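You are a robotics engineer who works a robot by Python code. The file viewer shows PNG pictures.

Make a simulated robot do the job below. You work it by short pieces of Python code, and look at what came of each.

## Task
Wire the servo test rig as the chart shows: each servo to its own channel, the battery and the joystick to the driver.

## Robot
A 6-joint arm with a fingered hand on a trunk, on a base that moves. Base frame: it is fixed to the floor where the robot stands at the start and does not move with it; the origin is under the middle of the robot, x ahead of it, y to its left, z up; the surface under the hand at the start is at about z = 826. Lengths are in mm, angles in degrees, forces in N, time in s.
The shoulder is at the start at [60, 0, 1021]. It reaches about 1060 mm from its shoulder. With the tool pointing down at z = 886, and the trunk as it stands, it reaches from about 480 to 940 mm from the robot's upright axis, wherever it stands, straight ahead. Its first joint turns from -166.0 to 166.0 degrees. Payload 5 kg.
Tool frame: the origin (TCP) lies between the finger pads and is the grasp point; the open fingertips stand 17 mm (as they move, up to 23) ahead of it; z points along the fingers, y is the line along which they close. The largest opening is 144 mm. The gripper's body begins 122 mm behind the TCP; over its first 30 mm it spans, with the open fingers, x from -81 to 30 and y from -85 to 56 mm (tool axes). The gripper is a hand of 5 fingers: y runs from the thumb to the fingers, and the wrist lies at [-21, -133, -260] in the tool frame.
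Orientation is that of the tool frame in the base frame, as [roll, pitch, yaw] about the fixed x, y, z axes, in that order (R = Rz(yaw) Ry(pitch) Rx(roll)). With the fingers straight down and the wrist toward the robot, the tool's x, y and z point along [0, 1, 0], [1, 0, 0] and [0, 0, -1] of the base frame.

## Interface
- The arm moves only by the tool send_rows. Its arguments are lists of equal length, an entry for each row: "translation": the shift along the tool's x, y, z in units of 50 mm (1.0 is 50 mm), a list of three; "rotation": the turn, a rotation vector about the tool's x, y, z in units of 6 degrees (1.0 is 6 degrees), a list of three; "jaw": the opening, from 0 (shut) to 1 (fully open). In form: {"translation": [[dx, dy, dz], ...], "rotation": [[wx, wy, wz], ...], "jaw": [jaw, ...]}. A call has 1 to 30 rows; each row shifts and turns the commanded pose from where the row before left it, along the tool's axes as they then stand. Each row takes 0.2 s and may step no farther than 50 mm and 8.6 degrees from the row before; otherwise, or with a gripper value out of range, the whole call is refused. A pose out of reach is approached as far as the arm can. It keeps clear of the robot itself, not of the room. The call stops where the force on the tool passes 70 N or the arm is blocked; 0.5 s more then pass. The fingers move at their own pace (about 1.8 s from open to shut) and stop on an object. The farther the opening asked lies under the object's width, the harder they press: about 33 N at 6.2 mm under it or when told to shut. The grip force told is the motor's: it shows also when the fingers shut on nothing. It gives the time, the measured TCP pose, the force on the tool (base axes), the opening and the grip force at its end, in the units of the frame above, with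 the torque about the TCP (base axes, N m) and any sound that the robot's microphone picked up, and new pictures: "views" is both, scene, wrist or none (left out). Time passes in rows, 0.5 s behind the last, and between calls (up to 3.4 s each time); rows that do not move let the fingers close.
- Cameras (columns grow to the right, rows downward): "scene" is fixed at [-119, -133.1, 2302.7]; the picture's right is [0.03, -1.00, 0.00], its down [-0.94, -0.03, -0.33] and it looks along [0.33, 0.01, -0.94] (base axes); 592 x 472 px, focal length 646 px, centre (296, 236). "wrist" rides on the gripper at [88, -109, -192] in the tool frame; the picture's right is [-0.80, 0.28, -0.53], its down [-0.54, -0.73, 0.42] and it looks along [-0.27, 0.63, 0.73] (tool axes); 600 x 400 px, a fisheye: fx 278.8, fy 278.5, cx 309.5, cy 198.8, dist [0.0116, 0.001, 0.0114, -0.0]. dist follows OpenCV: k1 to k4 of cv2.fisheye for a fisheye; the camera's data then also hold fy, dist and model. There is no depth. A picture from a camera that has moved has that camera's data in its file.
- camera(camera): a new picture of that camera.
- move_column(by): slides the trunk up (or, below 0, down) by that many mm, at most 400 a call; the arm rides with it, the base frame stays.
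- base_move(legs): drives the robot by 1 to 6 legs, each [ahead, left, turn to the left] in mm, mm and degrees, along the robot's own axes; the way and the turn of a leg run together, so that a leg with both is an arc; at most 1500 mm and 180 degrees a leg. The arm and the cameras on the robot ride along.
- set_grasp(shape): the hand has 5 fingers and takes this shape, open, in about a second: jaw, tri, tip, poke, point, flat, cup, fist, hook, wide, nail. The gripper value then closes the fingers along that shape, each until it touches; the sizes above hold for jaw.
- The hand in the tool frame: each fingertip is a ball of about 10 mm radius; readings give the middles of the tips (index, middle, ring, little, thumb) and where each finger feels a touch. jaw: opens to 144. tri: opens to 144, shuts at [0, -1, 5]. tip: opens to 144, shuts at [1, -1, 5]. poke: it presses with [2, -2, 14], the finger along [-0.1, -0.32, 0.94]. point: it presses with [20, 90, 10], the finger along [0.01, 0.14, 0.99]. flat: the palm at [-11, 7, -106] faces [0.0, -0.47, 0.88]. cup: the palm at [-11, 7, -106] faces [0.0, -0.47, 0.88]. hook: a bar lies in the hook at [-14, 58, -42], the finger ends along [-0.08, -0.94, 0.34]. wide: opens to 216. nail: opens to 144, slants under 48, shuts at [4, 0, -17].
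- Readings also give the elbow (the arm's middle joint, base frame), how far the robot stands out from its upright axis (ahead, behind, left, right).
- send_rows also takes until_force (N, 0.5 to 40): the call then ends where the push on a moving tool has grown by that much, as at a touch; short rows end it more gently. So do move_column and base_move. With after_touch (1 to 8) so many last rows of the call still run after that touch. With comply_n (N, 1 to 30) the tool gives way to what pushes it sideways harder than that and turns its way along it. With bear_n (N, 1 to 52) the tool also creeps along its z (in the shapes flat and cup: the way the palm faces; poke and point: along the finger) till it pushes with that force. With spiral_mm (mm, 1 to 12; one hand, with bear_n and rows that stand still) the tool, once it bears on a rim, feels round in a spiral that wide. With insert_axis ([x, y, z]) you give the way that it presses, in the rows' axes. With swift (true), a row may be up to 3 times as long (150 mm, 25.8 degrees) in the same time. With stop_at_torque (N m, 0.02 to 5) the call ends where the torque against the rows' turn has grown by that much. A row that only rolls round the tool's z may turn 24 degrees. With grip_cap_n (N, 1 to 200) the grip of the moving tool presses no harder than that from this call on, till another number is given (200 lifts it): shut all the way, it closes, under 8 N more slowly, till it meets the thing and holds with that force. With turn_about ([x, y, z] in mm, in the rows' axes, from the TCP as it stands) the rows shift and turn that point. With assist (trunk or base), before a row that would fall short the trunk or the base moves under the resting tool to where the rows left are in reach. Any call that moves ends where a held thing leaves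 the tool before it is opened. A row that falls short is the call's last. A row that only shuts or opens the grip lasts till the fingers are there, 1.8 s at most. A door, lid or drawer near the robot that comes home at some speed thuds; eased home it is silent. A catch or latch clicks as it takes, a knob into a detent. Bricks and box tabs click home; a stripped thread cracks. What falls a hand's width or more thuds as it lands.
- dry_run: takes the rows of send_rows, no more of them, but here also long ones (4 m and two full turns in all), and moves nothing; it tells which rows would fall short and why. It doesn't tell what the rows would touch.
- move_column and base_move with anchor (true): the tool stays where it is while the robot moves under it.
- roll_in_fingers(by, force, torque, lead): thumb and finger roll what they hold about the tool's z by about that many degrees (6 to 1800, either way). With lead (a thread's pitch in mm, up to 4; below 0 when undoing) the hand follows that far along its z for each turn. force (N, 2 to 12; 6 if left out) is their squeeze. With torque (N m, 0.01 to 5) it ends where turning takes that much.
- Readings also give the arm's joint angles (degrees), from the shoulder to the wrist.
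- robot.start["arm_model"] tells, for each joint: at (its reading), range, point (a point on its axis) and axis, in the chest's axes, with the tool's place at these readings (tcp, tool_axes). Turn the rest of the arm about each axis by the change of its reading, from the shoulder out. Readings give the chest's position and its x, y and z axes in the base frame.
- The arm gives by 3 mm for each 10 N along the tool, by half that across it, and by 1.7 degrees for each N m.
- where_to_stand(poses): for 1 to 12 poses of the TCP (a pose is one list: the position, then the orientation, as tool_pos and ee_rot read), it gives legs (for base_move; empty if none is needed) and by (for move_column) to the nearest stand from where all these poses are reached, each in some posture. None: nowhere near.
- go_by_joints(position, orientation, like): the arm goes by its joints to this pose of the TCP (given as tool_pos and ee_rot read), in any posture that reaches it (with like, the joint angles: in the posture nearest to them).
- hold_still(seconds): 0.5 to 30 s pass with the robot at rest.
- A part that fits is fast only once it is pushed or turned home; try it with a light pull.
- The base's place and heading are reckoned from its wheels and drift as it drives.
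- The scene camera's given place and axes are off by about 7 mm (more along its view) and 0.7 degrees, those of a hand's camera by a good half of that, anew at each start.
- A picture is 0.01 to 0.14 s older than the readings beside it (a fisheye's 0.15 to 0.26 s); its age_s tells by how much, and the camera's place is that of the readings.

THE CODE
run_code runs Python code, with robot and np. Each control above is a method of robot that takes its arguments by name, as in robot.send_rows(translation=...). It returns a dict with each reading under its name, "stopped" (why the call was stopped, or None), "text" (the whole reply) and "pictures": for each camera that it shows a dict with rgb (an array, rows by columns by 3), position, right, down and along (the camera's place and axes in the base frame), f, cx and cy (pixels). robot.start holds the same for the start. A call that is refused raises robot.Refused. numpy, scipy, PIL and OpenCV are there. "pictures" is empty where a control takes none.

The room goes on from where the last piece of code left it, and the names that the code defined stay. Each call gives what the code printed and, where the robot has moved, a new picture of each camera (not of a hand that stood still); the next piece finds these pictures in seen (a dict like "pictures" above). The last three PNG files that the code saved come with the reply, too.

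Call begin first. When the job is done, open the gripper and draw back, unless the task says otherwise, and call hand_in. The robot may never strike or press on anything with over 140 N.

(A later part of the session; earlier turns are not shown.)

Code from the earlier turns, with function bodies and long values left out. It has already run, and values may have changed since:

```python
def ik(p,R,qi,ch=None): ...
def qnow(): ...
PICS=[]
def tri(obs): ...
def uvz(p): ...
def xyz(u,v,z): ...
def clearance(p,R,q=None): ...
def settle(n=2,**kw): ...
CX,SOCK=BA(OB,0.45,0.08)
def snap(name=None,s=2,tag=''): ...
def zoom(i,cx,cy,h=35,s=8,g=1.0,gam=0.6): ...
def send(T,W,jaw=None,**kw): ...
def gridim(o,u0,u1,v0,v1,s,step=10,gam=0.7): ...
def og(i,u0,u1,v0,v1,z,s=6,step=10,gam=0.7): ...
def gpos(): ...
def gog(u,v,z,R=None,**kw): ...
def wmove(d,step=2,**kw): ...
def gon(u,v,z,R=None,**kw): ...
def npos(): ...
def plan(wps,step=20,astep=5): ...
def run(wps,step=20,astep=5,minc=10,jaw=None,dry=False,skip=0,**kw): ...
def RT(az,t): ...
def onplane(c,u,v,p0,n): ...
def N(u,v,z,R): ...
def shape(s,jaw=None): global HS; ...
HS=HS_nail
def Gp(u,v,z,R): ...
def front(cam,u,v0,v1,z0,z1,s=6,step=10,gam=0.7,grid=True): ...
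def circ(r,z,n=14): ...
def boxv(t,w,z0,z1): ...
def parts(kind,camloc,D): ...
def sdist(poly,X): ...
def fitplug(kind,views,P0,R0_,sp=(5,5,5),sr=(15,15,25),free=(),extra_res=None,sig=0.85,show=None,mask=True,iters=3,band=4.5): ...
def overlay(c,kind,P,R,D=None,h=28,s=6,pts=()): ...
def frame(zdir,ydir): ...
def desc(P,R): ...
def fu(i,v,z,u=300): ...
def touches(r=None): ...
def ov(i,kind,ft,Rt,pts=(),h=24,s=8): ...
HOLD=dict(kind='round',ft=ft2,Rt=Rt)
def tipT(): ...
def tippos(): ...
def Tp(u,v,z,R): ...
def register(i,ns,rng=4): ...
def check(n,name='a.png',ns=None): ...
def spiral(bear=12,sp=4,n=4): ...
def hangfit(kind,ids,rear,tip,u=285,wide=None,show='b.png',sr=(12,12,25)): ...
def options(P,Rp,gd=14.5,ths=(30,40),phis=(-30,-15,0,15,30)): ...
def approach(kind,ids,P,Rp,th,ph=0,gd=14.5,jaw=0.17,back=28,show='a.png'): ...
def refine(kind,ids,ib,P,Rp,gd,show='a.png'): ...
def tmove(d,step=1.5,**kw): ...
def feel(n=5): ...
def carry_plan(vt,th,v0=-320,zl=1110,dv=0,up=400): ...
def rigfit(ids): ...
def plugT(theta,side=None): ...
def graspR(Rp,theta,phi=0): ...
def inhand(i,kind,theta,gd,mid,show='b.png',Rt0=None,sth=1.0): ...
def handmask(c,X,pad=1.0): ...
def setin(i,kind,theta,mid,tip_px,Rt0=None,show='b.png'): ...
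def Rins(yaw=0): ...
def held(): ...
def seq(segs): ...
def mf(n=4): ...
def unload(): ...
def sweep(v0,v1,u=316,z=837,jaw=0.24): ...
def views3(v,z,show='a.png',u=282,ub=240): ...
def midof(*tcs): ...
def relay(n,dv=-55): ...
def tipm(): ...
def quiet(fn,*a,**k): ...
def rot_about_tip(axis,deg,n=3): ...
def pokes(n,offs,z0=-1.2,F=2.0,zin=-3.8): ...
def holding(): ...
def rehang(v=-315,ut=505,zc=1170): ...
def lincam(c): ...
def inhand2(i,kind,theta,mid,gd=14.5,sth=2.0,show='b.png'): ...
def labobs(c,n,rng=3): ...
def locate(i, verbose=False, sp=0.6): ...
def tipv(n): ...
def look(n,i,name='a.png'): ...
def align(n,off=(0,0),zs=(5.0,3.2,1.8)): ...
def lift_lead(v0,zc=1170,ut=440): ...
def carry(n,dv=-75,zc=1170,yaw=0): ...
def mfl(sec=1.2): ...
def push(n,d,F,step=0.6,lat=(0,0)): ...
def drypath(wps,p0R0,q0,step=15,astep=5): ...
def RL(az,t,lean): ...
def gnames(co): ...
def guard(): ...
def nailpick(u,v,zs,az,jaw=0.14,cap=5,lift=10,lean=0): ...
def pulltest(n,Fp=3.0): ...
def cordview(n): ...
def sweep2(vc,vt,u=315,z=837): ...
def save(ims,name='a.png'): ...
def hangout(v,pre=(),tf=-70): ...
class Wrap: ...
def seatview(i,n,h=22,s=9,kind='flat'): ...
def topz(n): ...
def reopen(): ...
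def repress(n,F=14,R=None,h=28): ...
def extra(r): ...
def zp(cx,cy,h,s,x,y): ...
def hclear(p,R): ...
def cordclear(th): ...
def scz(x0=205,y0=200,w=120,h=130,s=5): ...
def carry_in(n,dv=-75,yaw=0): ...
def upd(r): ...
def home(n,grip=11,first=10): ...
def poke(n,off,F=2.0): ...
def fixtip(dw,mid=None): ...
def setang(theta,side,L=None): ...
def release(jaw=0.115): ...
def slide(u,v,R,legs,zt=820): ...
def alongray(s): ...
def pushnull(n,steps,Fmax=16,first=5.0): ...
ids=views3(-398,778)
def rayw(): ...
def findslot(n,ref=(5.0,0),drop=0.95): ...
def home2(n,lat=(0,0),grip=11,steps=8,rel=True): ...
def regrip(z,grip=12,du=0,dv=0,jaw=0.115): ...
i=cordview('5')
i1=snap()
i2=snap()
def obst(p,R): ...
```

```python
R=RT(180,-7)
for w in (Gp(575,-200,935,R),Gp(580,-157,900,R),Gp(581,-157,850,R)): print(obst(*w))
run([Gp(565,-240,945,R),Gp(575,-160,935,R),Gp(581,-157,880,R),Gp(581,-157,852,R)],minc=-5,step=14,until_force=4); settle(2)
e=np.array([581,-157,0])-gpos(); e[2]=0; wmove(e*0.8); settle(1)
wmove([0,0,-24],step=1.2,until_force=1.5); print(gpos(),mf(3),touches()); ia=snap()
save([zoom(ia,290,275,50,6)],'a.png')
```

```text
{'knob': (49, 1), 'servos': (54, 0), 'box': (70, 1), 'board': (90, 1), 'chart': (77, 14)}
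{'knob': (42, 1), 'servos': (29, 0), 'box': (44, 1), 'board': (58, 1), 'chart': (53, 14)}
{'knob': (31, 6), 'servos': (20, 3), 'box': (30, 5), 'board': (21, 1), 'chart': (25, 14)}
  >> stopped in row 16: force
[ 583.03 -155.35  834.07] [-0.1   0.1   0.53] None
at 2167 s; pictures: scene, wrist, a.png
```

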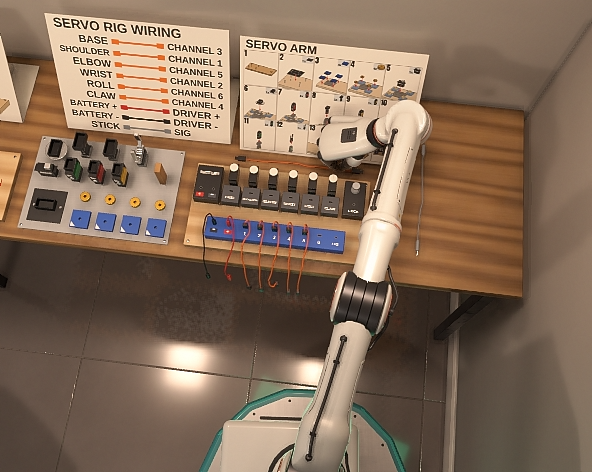

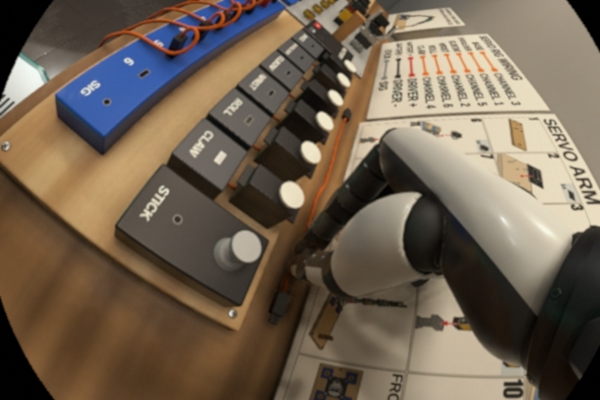

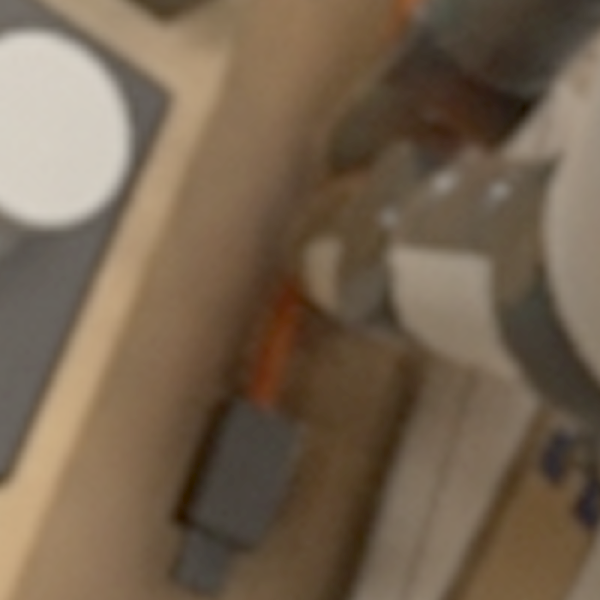

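```python
wmove([-1.5,0,1.0],step=1); ims=[]
for d in ((0,-35,0),(-1,-40,0)):
    r=wmove(d,step=3,until_force=4); ims.append(zoom(snap(),290,285,50,5)); print(gpos(),mf(3),touches())
    if r['stopped']: break
save(ims,'a.png')
```

```text
[ 580.02 -189.97  835.37] [0.06 0.02 0.26] None
[ 579.78 -230.67  837.97] [0.13 0.02 0.16] None
at 2179 s; pictures: scene, wrist, a.png
```

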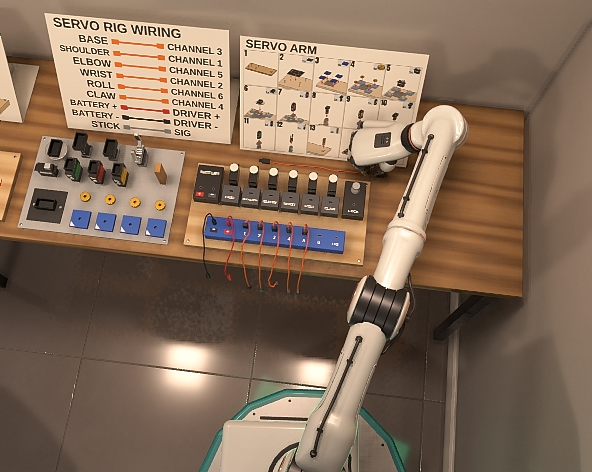

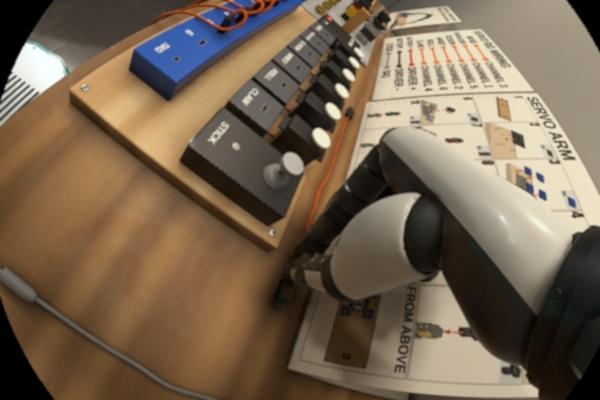

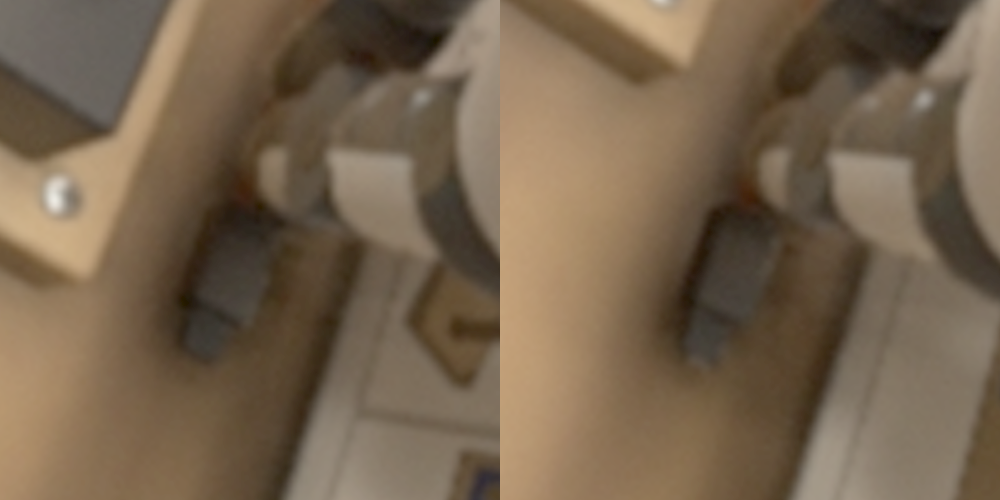

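```python
g=gpos(); wmove([0,-8,835.5-g[2]],step=3,until_force=4); r=wmove([0,-48,0],step=3,until_force=4); print(gpos(),mf(3)); ia=snap()
wmove([0,6,6],step=3); wmove([-5,0,40],step=8); run([Gp(600,-300,900,RT(180,-10))],minc=0); settle(3); i=snap()
save([zoom(ia,290,285,50,5),og(i,520,640,-380,-240,824,5)],'a.png')
for az in (200,215,230):
    p,R=N(505,-310,830,RT(az,0)); q,e=ik(p,R,qnow()); print(az,q.round(),round(e),obst(p,R),clearance(p,R,q)['rwall'])
```

```text
>> stopped in row 3: force
  >> stopped in row 13: force
[ 579.4  -272.    835.27] [-0.27 -0.41  3.13]
Traceback (most recent call last):
  File "code260", line 2, in <module>
    wmove([0,6,6],step=3); wmove([-5,0,40],step=8); run([Gp(600,-300,900,RT(180,-10))],minc=0); settle(3); i=snap()
                                                    ~~~^^^^^^^^^^^^^^^^^^^^^^^^^^^^^^^^^^^^^^^
  File "code37", line 9, in run
    if E.max()>1 or min(v[0] for v in cl.values())<minc or dq>25: raise RuntimeError(f'run: E {E.max():.1f} dq {dq:.0f} {cl} {Q[E.argmax()]}')
                                                                  ^^^^^^^^^^^^^^^^^^^^^^^^^^^^^^^^^^^^^^^^^^^^^^^^^^^^^^^^^^^^^^^^^^^^^^^^^^^^
RuntimeError: run: E 13.8 dq 6 {'table': (49, 1, 0), 'rwall': (142, 18, 3), 'bwall': (161, 14, 3), 'chart': (46, 1, 3), 'rig': (7, 0, 0), 'kit': (402, 10, 0)} [  25.44   73.21    0.     11.77 -102.64 -116.68  109.68]
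at 2190 s; pictures: scene, wrist
```

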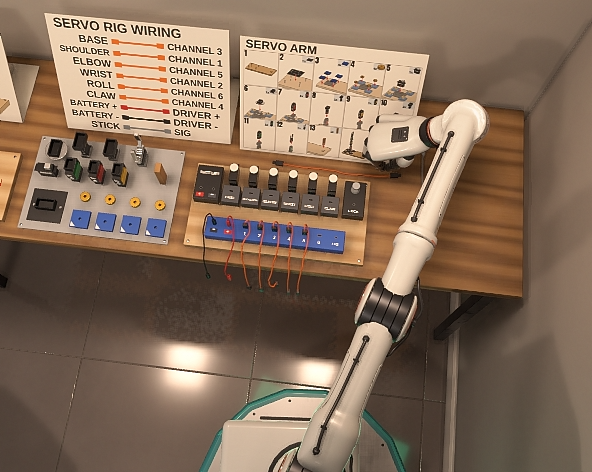

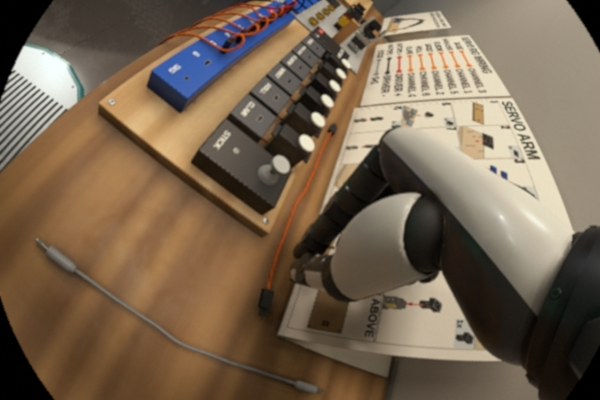

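```python
settle(2); i=snap(); print(gpos())
save([og(i,520,640,-380,-240,824,5)],'a.png')
for az,t in ((180,-15),(180,-25),(170,-20),(195,-25)):
    p,R=Gp(597,-303,834,RT(az,t)); q,e=ik(p,R,qnow()); print(az,t,q.round(),round(e),obst(p,R))
for az in (200,215,230):
    p,R=N(505,-310,830,RT(az,0)); q,e=ik(p,R,qnow()); print(az,q.round(),round(e),obst(p,R),clearance(p,R,q)['rwall'])
```

```text
[ 574.87 -263.26  878.87]
180 -15 [  26.   69.    0.   29. -108. -102.   91.] 0 {'knob': (50, 4), 'servos': (93, 3), 'box': (43, 3), 'board': (41, 2), 'chart': (6, 1)}
180 -25 [  27.   56.    0.   54. -109.  -84.   67.] 0 {'knob': (41, 4), 'servos': (91, 3), 'box': (35, 3), 'board': (38, 2), 'chart': (6, 1)}
170 -20 [  26.   55.    0.   56. -113.  -78.   77.] 0 {'knob': (44, 4), 'servos': (87, 4), 'box': (42, 3), 'board': (43, 2), 'chart': (5, 0)}
195 -25 [  28.   70.    0.   29. -102. -108.   75.] 0 {'knob': (51, 3), 'servos': (90, 10), 'box': (36, 3), 'board': (36, 2), 'chart': (2, 1)}
200 [  25.   80.    0.   12.  -95. -141.  110.] 6 {'knob': (28, 12), 'servos': (80, 12), 'box': (12, 12), 'board': (6, 10), 'chart': (64, 14)} (148, 18)
215 [  23.   80.    0.   12.  -95. -149.  104.] 18 {'knob': (20, 14), 'servos': (70, 14), 'box': (6, 12), 'board': (6, 10), 'chart': (71, 5)} (165, 19)
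230 [  21.   79.    0.   12.  -95. -157.   97.] 25 {'knob': (11, 14), 'servos': (63, 14), 'box': (5, 12), 'board': (10, 10), 'chart': (64, 5)} (168, 19)
at 2193 s; pictures: scene, wrist, a.png
```

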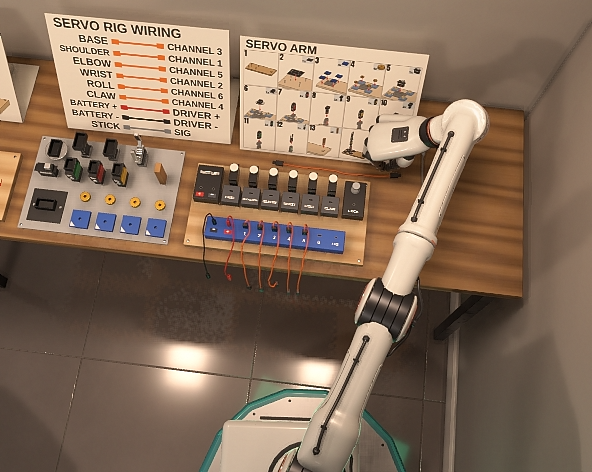

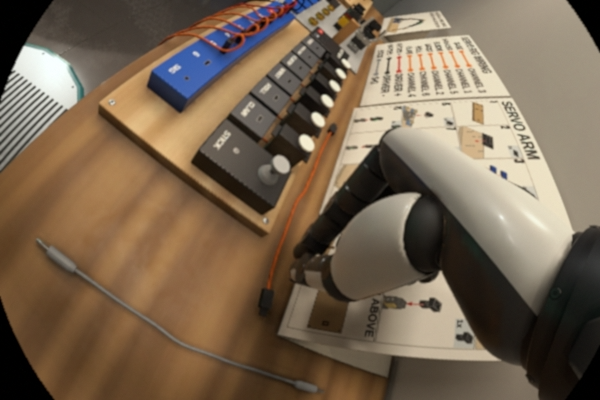

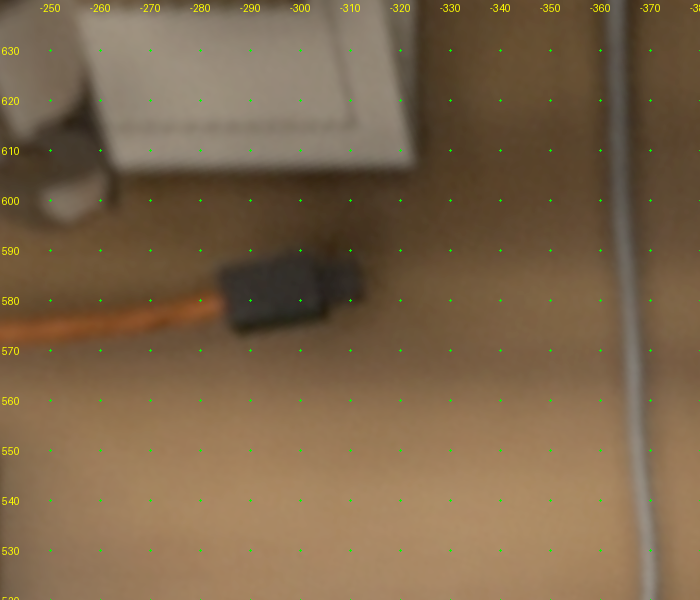

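```python
def touchdown(u,v,R,zt=820,F=1.5):
    run([Gp(u,v,zt+50,R),Gp(u,v,zt+30,R)],jaw=0.0,minc=-5,grip_cap_n=5,step=10,until_force=4); settle(2)
    e=np.array([u,v,0])-gpos(); e[2]=0; wmove(e*0.8); settle(1)
    wmove([0,0,-24],step=1.2,until_force=F); print('down',gpos(),mf(3),touches()); wmove([0,0,1.3],step=1); settle(1)
def legs(L,cx=290,cy=275):
    ims=[zoom(snap(),cx,cy,50,4)]
    for d in L:
        r=wmove(d,step=3,until_force=4); ims.append(zoom(snap(),cx,cy,50,4)); print(gpos(),mf(3),touches())
        if r['stopped']: break
    save(ims,'a.png')
touchdown(580,-255,RT(180,-15)); legs([(0,-25,0),(0,-28,0)])
```

```text
>> stopped in row 16: force
down [ 578.96 -255.87  833.02] [-0.06  0.08  1.16] None
[ 579.08 -280.86  834.72] [ 0.05 -0.02  0.03] None
[ 580.74 -308.42  835.92] [-0.16 -0.26  0.17] None
at 2214 s; pictures: scene, wrist, a.png
```

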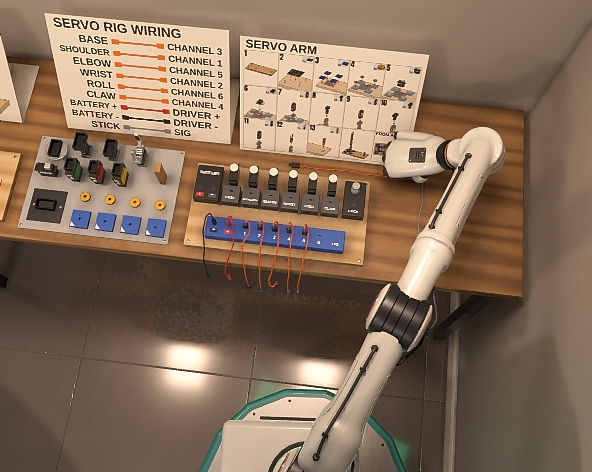

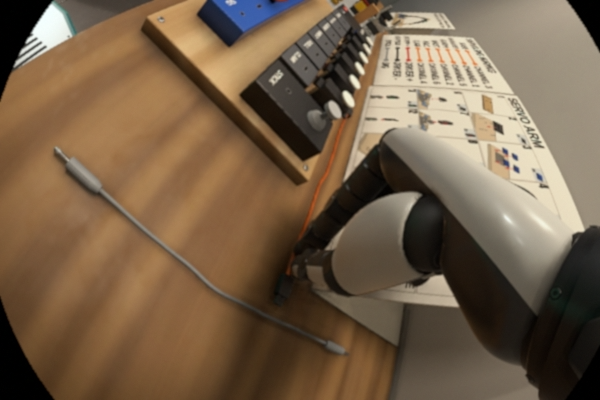

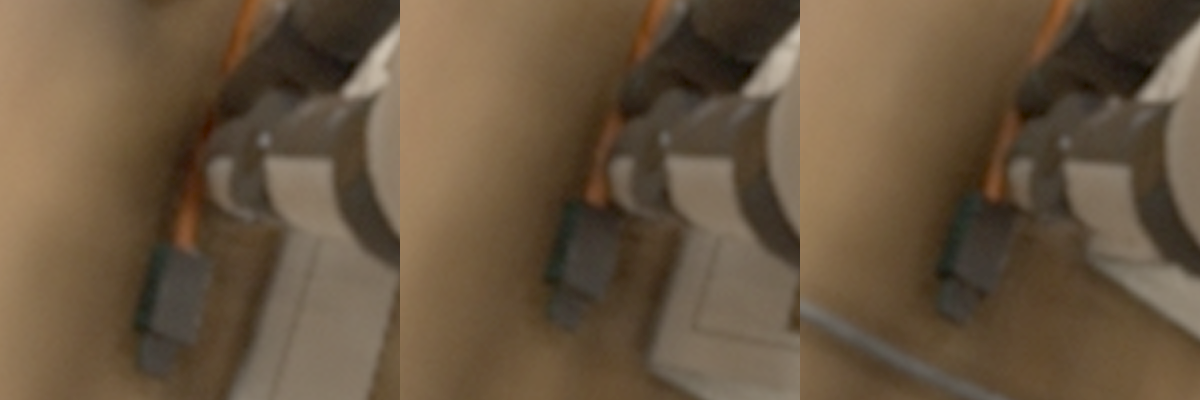

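```python
wmove([0,6,6],step=3); wmove([-3,5,40],step=8); settle(3); i=snap()
save([og(i,520,640,-400,-260,824,5)],'a.png')
```

```text
at 2220 s; pictures: scene, wrist, a.png
```

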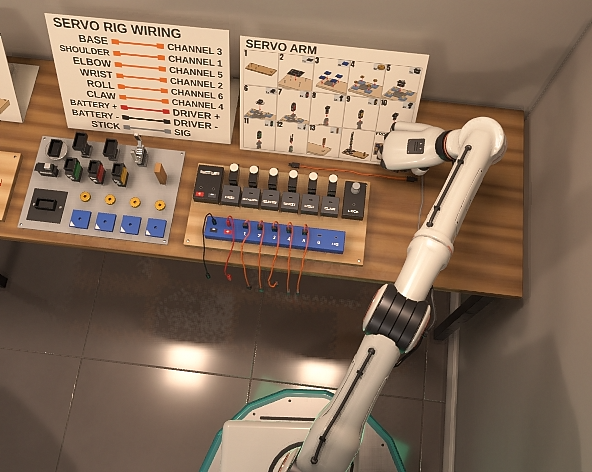

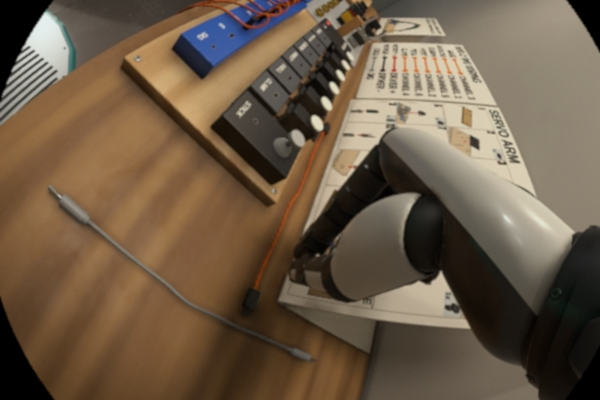

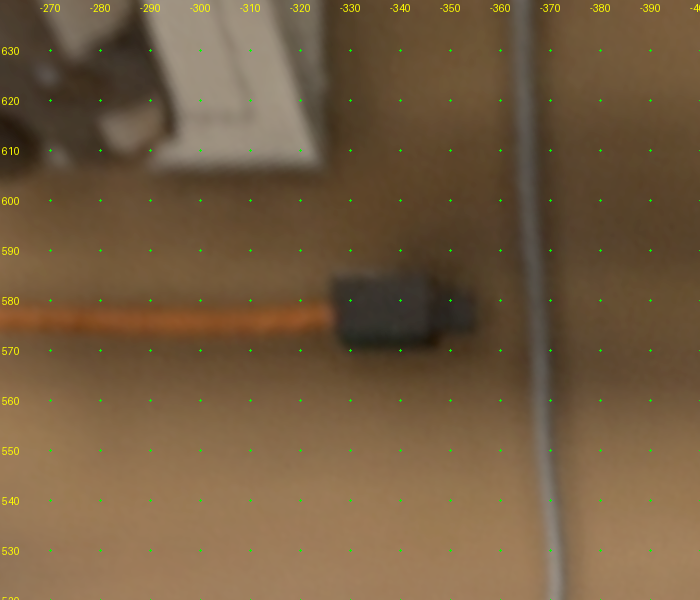

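```python
touchdown(595,-323,RT(180,-22)); legs([(-35,1,0),(-35,6,0),(-30,10,0)],cx=285,cy=265)
```

```text
>> stopped in row 17: force
down [ 593.89 -323.06  833.17] [-0.04 -0.2   0.57] None
[ 559.13 -321.77  834.47] [0.24 0.18 0.39] None
[ 524.87 -316.2   834.17] [ 0.26 -0.21  0.47] None
[ 494.03 -306.42  834.37] [ 0.29  0.27 -0.16] None
at 2246 s; pictures: scene, wrist, a.png
```

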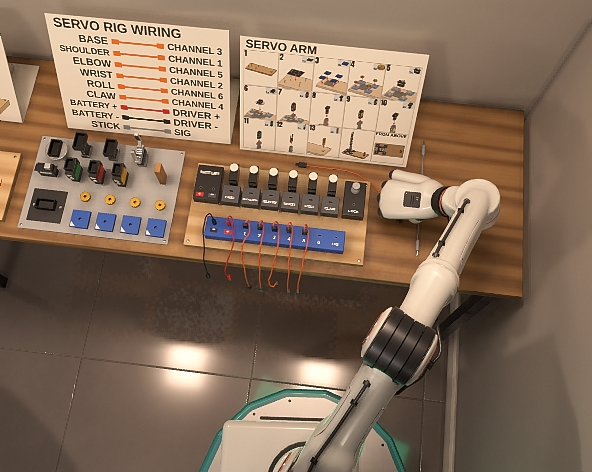

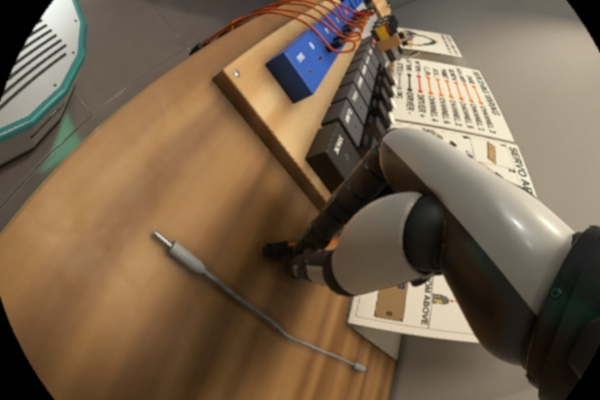

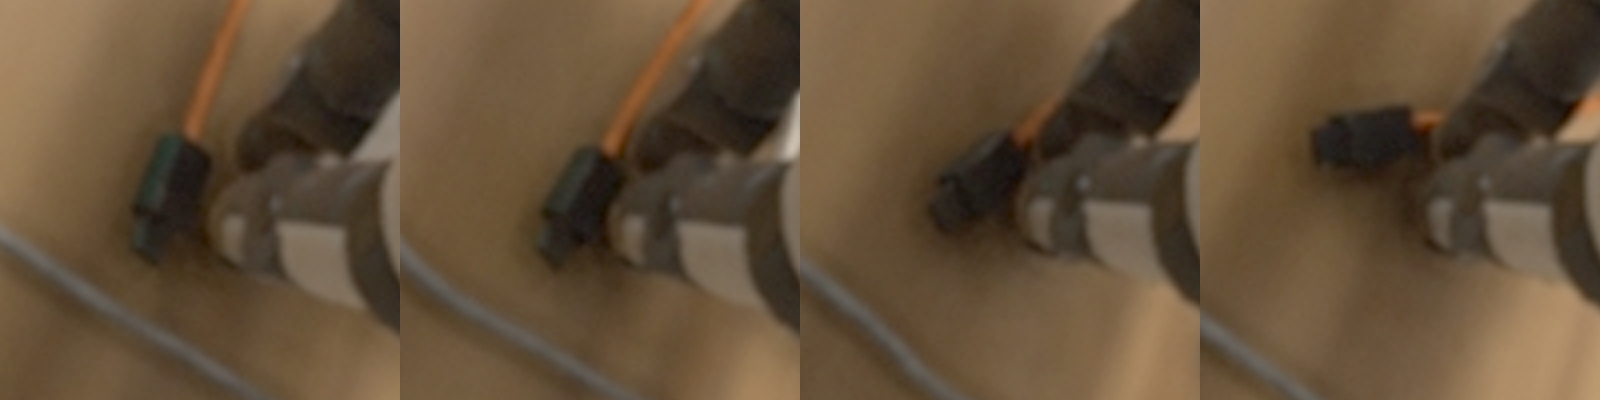

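```python
legs([(-45,-2,0)],cx=285,cy=265)
wmove([5,0,6],step=3); wmove([5,-5,60],step=10); shape('nail',0.15); run([N(455,-312,890,RT(185,0))],minc=5); settle(3); i=snap()
save([og(i,380,480,-370,-260,824,6)],'b.png')
```

```text
[ 449.46 -307.84  834.97] [0.04 0.   0.23] None
at 2263 s; pictures: scene, wrist, a.png, b.png
```

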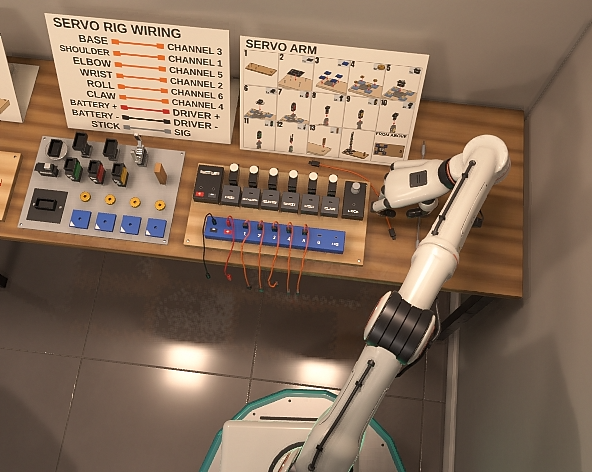

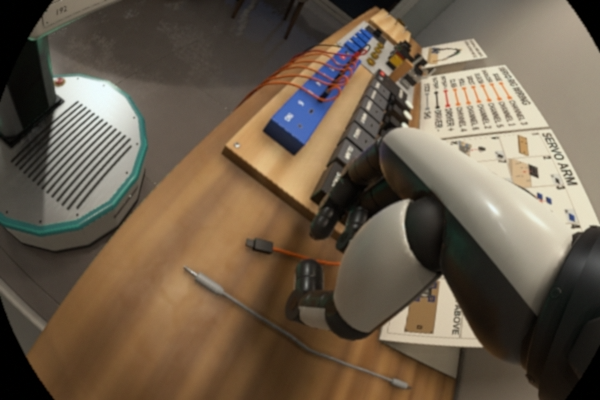

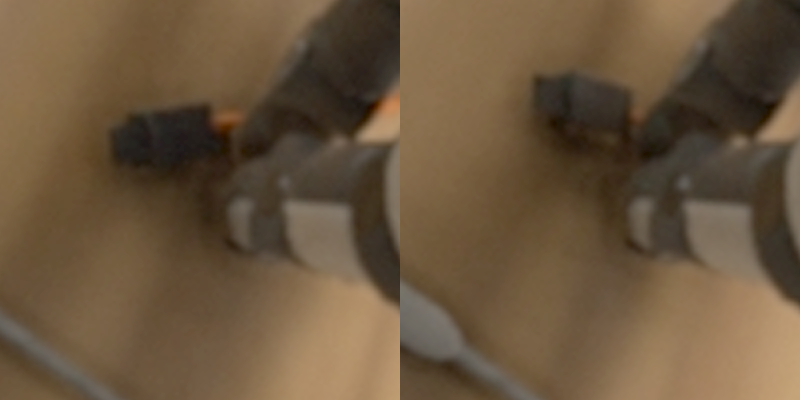

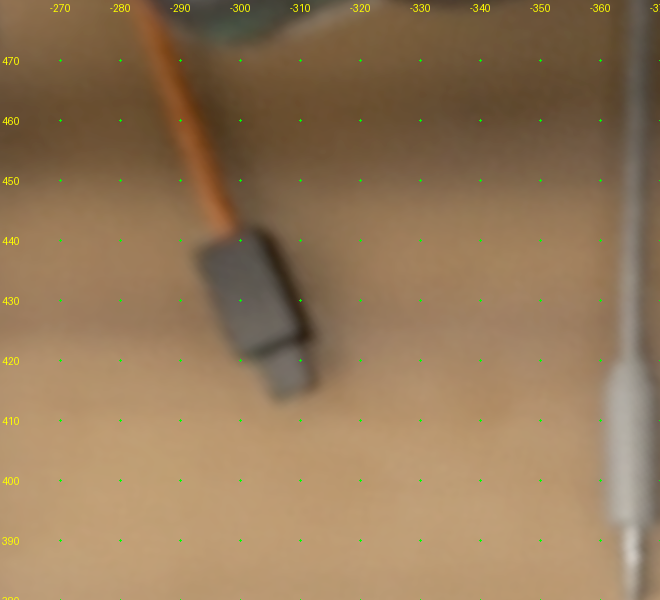

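```python
for az,ln in ((202,0),(195,0),(190,0),(195,-3),(198,-4)):
    p,R=N(431,-302.3,831,RL(az,0,ln)); q,e=ik(p,R,qnow()); print(az,ln,q.round(),round(e),obst(p,R))
```

```text
202 0 [  26.   55.    0.   57. -115. -115.   81.] 0 {'knob': (28, 14), 'servos': (73, 14), 'box': (3, 12), 'board': (1, 10), 'chart': (128, 15)}
195 0 [  27.   53.    0.   61. -116. -110.   82.] 0 {'knob': (30, 14), 'servos': (79, 14), 'box': (7, 12), 'board': (2, 10), 'chart': (123, 14)}
190 0 [  28.   51.    0.   64. -116. -105.   83.] 0 {'knob': (34, 14), 'servos': (82, 12), 'box': (9, 10), 'board': (2, 10), 'chart': (119, 14)}
195 -3 [  28.   54.    0.   59. -112. -113.   83.] 0 {'knob': (33, 14), 'servos': (82, 12), 'box': (9, 12), 'board': (4, 10), 'chart': (124, 14)}
198 -4 [  28.   56.    0.   57. -111. -116.   83.] 0 {'knob': (32, 14), 'servos': (80, 14), 'box': (8, 12), 'board': (5, 10), 'chart': (127, 14)}
at 2263 s; pictures: none, as the robot has not moved
```

```python
nailpick(431.8,-304.6,820,197,jaw=0.16,lift=6,lean=-3)
```

```text
>> stopped in row 11: force
down [ 433.56 -302.01  831.43]
touch [[3.9, 4.3, -13.6], None, None, None, [3.9, -8.2, -13.9]] w 7.4 g 4.4
at 2273 s; pictures: scene, wrist, a.png
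```

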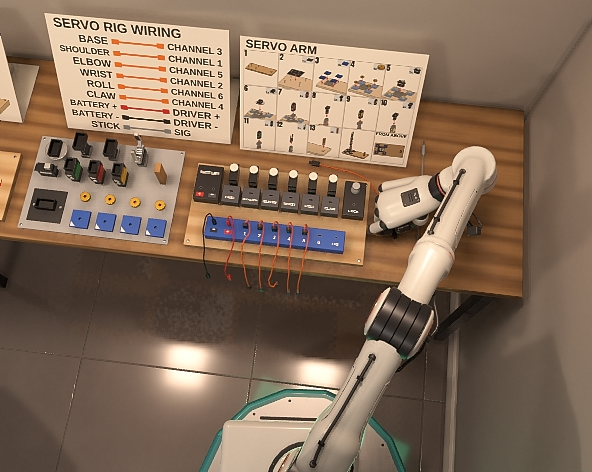

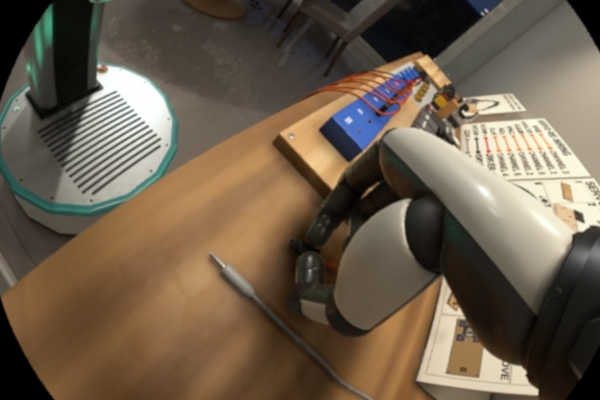

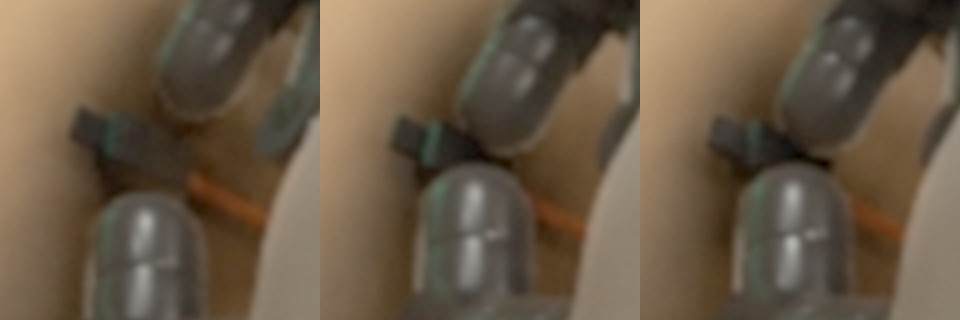

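```python
ia=hangout(-362,pre=[N(405,-316,841,RT(195,0)),N(360,-332,841,RT(192,0)),N(338,-354,840,RT(186,0))],tf=-62); ids=views3(-360,778); print(ids); guard()
```

```text
Traceback (most recent call last):
  File "code268", line 1, in <module>
    ia=hangout(-362,pre=[N(405,-316,841,RT(195,0)),N(360,-332,841,RT(192,0)),N(338,-354,840,RT(186,0))],tf=-62); ids=views3(-360,778); print(ids); guard()
  File "code156", line 3, in hangout
    r=run(wps,step=8,astep=3,minc=1,skip=1); print(touches())
  File "code37", line 9, in run
    if E.max()>1 or min(v[0] for v in cl.values())<minc or dq>25: raise RuntimeError(f'run: E {E.max():.1f} dq {dq:.0f} {cl} {Q[E.argmax()]}')
                                                                  ^^^^^^^^^^^^^^^^^^^^^^^^^^^^^^^^^^^^^^^^^^^^^^^^^^^^^^^^^^^^^^^^^^^^^^^^^^^^
RuntimeError: run: E 0.0 dq 5 {'table': (6, 0, 16), 'rwall': (80, 18, 15), 'bwall': (276, 18, 0), 'chart': (141, 14, 0), 'rig': (-1, 12, 0), 'kit': (437, 3, 0)} [  50.28   23.81    0.    117.63 -104.59  -74.28   17.91]
at 2273 s; pictures: none, as the robot has not moved
```

```python
run([N(420,-310,841,RT(195,0)),N(405,-316,841,RT(195,0))],step=6,astep=2,minc=-5)
ia=hangout(-362,pre=[N(360,-332,841,RT(192,0)),N(338,-354,840,RT(186,0))],tf=-62); ids=views3(-360,778); print(ids); guard()
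```

```text
[[4.1, 3.8, -13.8], None, None, None, [4.1, -8.4, -13.5]]
[503, 504, 505]
at 2298 s; pictures: scene, wrist, a.png
```

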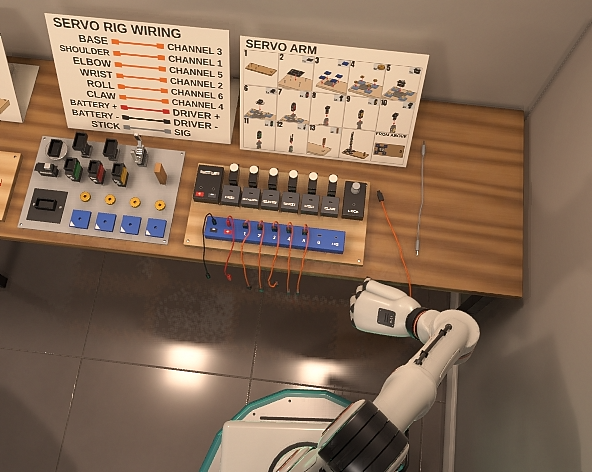

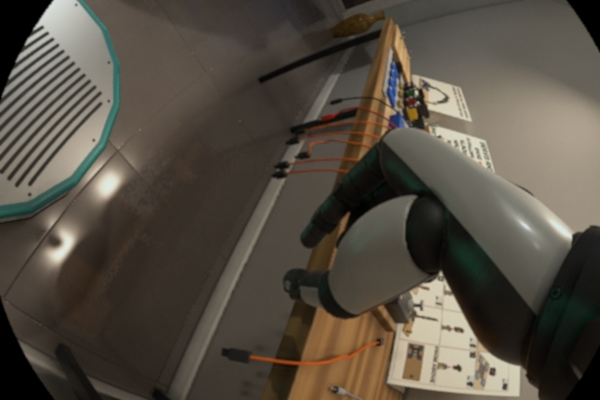

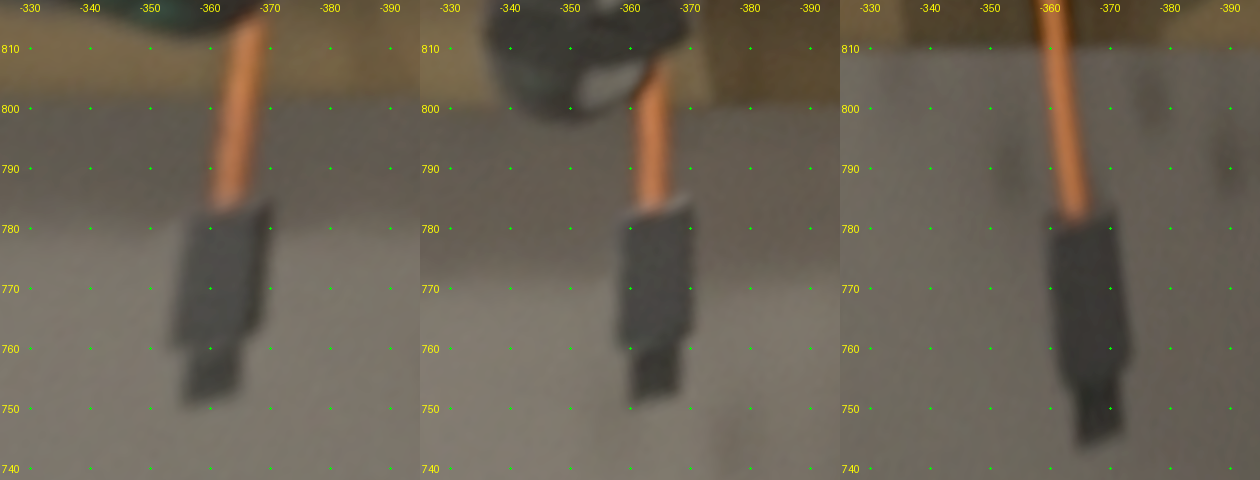

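```python
P,Rp=hangfit('flat',ids,[(-363,783.5),(-363.8,783.5),(-364.5,782)],[(-359.7,751),(-364,751),(-368.5,744)],u=282,wide=xyz(-0.2,1,0))
options(P,Rp,ths=(38,43),phis=(-7,0,7))
```

```text
rear [ 278.8  -364.95  785.07] [0.1, 0.1, 0.2] tip [ 266.18 -369.93  761.21] [0.4, 0.3, 0.2] len 27.448342232268992
front [ 270.9  -368.4   767.41] axis [-0.49 -0.2  -0.85] wide [-0.38  0.92  0.  ] err 4.9
38 -7 z [ 0.03  0.17 -0.98] q [  41.   44.   86. -119. -109.   55.] e 0 0 (9, 5) (53, 18)
38 0 z [ 0.07  0.11 -0.99] q [  41.   40.   91. -122. -100.   53.] e 0 0 (13, 12) (62, 18)
38 7 z [ 0.11  0.04 -0.99] q [  42.   35.   97. -124.  -92.   52.] e 0 0 (10, 12) (74, 18)
43 -7 z [ 0.11  0.21 -0.97] q [  43.   43.   88. -118. -108.   49.] e 0 0 (11, 5) (43, 18)
43 0 z [ 0.15  0.14 -0.98] q [  43.   38.   94. -120.  -98.   47.] e 0 0 (16, 5) (54, 18)
43 7 z [ 0.19  0.06 -0.98] q [  43.   34.  100. -122.  -89.   45.] e 0 0 (15, 12) (68, 18)
at 2298 s; pictures: b.png
```

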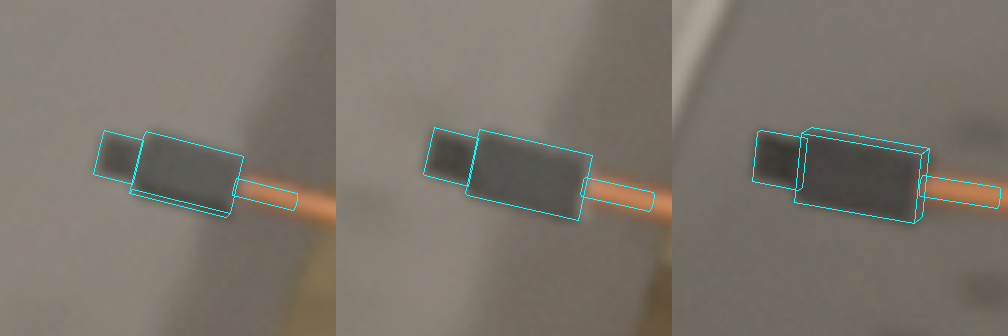

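```python
run([Gp(235,-375,850,RT(190,-18))],minc=5)
P,Rp,ft,Rt,off=approach('flat',ids,P,Rp,40,0,jaw=0.18); print(mf(3),touches())
if np.abs(off).max()<2.2:
    tmove(off*0.5); settle(2); settle(3,jaw=0,grip_cap_n=7); tc=feel()
    if held():
        v0=-345; th=np.degrees(np.arctan2(Rt[0,2],Rt[2,2]))
        ok=seq([([Gp(266,-360,815,RT(190,-22)),Gp(275,v0,880,RT(180,-36))],dict(step=10,astep=3,minc=3))]); settle(2); tc2=feel(); i=snap()
        inhand2(i,'flat',th,midof(tc2))
```

```text
front [ 270.81 -368.38  767.62] axis [-0.48 -0.2  -0.85] wide [-0.38  0.93 -0.  ] err 5.0
grip point off [-1.29  0.46 -0.3 ] axis [ 0.64 -0.11  0.76] wide [0.04 0.99 0.12] err 3.7
[ 0.02  0.33 -0.01] None
touch [ 1.42  5.9   4.86  1.14 -6.12  4.78] tips [  1.42  13.32   6.14   0.58 -15.34   3.66] rel [ 0.   -7.42 -1.28  0.56  9.22  1.12] w 5.2 g 7.3
touch [ 2.02  5.68  6.06  1.24 -5.86  5.04] tips [  2.5  14.1   6.4   1.  -15.4   3.3] rel [-0.48 -8.42 -0.34  0.24  9.54  1.74] w 5.2 g 7.0
in hand: theta 44.3 side -4.8 gd 13.9 wide [0.04 1.   0.08] tip [16.1  -2.02 20.69] err 19.4
at 2318 s; pictures: scene, wrist, a.png, b.png
```

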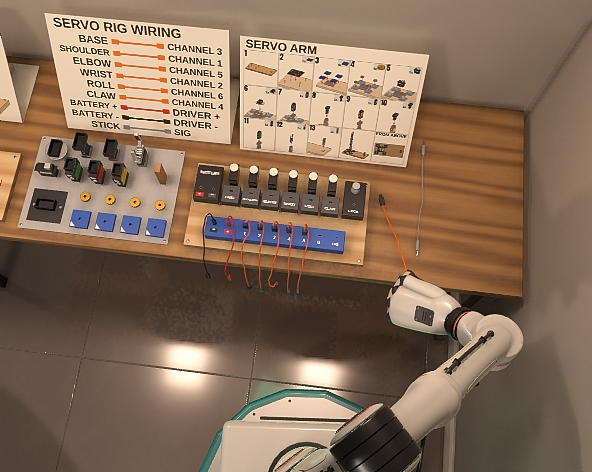

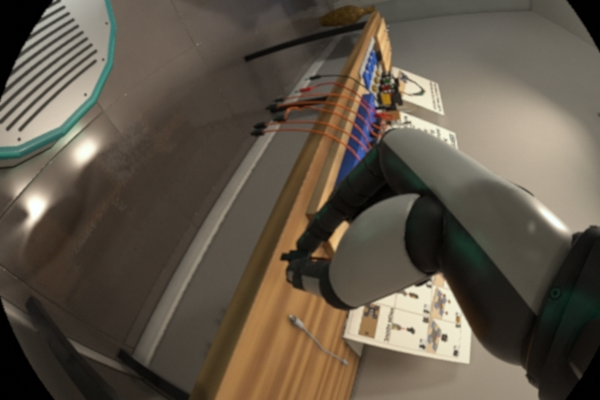

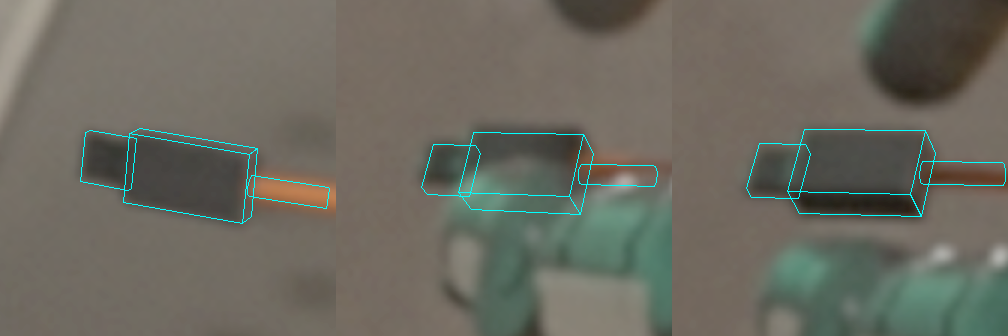

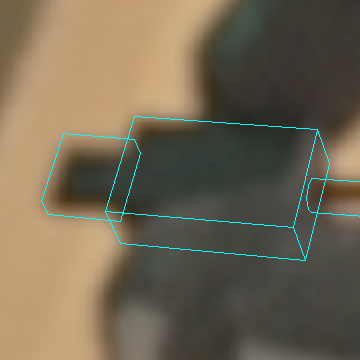

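```python
ok=lift_lead(-320,1170,440); print(ok,gpos())
if ok: ok=carry('6'); print(ok,touches())
if ok: print(findslot('6'))
```

```text
True [ 437.64 -320.21 1171.16]
True [[1.4, 6.3, 5.2], None, None, None, [-0.1, -6.6, 6.0]]
poke (5.0, 0) -> [ 6.19 -0.68 -0.34] 5 F [-0.26  0.21  1.67] z0 -0.09 
ray [ 0.79  0.5  -0.36] offset [1.59 1.01]
poke [1.59 1.01] -> [ 2.22  1.33 -0.19] 7 F [-0.33  0.34  0.49] z0 -0.12 
poke [0.49 0.31] -> [0.2  0.09 0.25] 7 F [-0.25 -0.01  0.73] z0 0.36 
poke [2.69 1.71] -> [ 3.62  1.02 -0.04] 4 F [ 0.32 -0.27  0.44] z0 0.02 
poke [-0.61 -0.39] -> [-1.74 -1.54 -0.11] 5 F [ 0.1   0.28 -0.05] z0 -0.12 
poke [3.79 2.41] -> [ 4.71  1.93 -0.06] 5 F [-0.1   0.27  0.66] z0 0.04 
False
at 2377 s; pictures: scene, wrist, a.png
```

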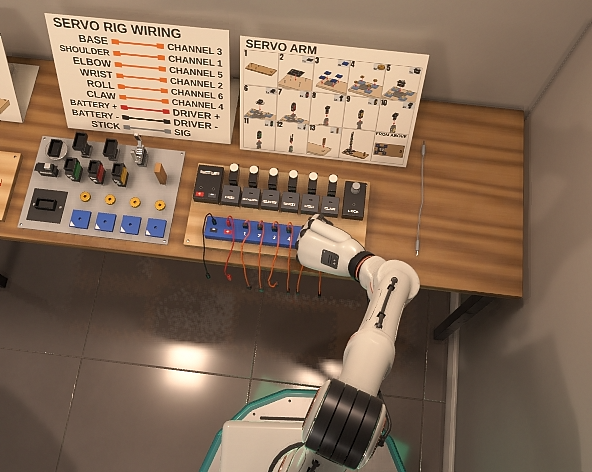

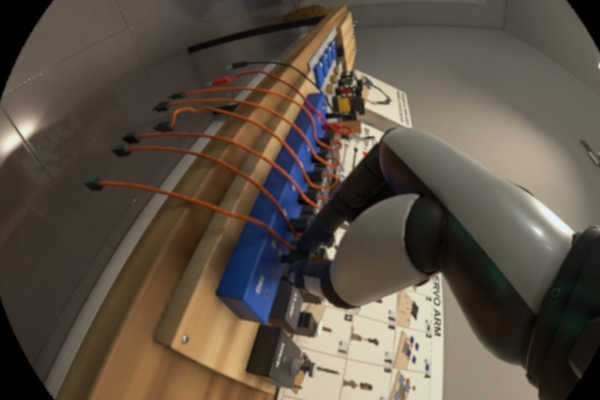

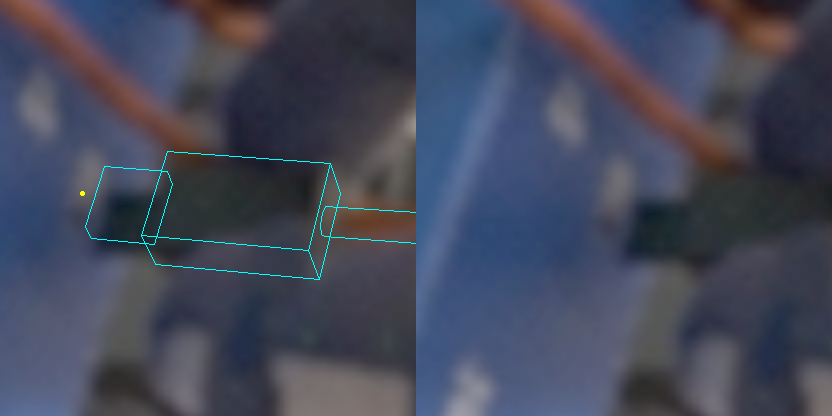

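```python
i=len(PICS)-1; print(tipT()); tc2=feel(6)
save([ov(k,'flat',HOLD['ft'],HOLD['Rt'],h=20,s=6) for k in (i-26,i-20,i-14,i-8,i-4,i)],'a.png')
H_=dict(HOLD); inhand2(i,'flat',39,midof(tc2),gd=13.9,sth=6)
```

```text
[16.1  -2.02 20.69]
touch [ 1.    6.18  6.23  0.   -5.98  4.88] tips [  0.8  12.5   7.7  -0.9 -14.8   4.6] rel [ 0.2  -6.32 -1.47  0.9   8.82  0.28] w 2.2 g 7.0
in hand: theta 35.2 side -7.2 gd 15.3 wide [0.04 0.99 0.12] tip [14.12 -2.48 23.61] err 27.3
at 2380 s; pictures: scene, wrist, a.png, b.png
```

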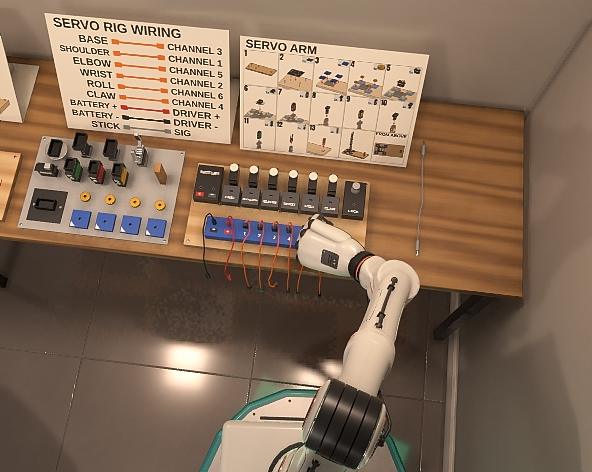

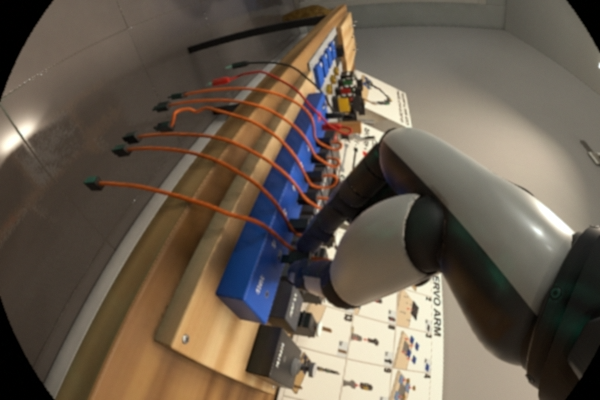

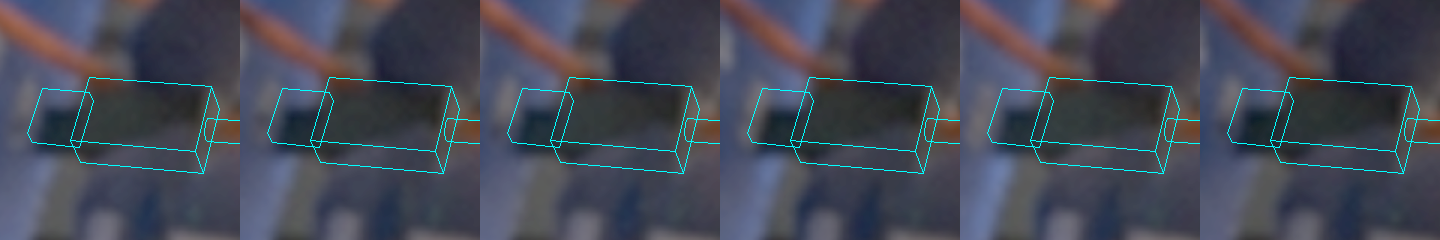

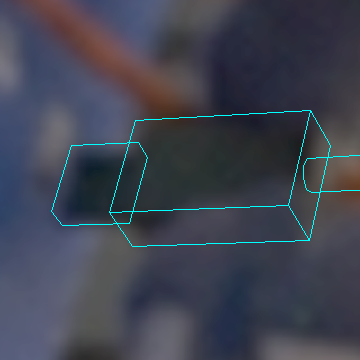

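```python
quiet(wmove,[0,0,7],step=1.5); settle(1); s_=SOCK['6']
run([Tp(s_[0]+4,s_[1],s_[2]+6,Rins())],step=3,astep=2,minc=-5); settle(2)
t,f,i=poke('6',(5,0)); look('6',i,'b.png'); zr=t[2]+0.15*f[2]; d=rayw(); s=np.clip((zr-0.65)/(-d[2]),-5,4); off=-d[:2]*s; print(d,off)
t,f,i=poke('6',off); look('6',i)
```

```text
poke (5, 0) -> [ 5.8  -0.84 -1.03] 7 F [-0.36 -0.14  0.83] z0 -0.91 
[ 0.71  0.52 -0.47] [2.37 1.74]
poke [2.37 1.74] -> [ 3.54  1.38 -1.08] 7 F [-0.24 -0.15  0.45] z0 -1.01
at 2393 s; pictures: scene, wrist, b.png, a.png
```

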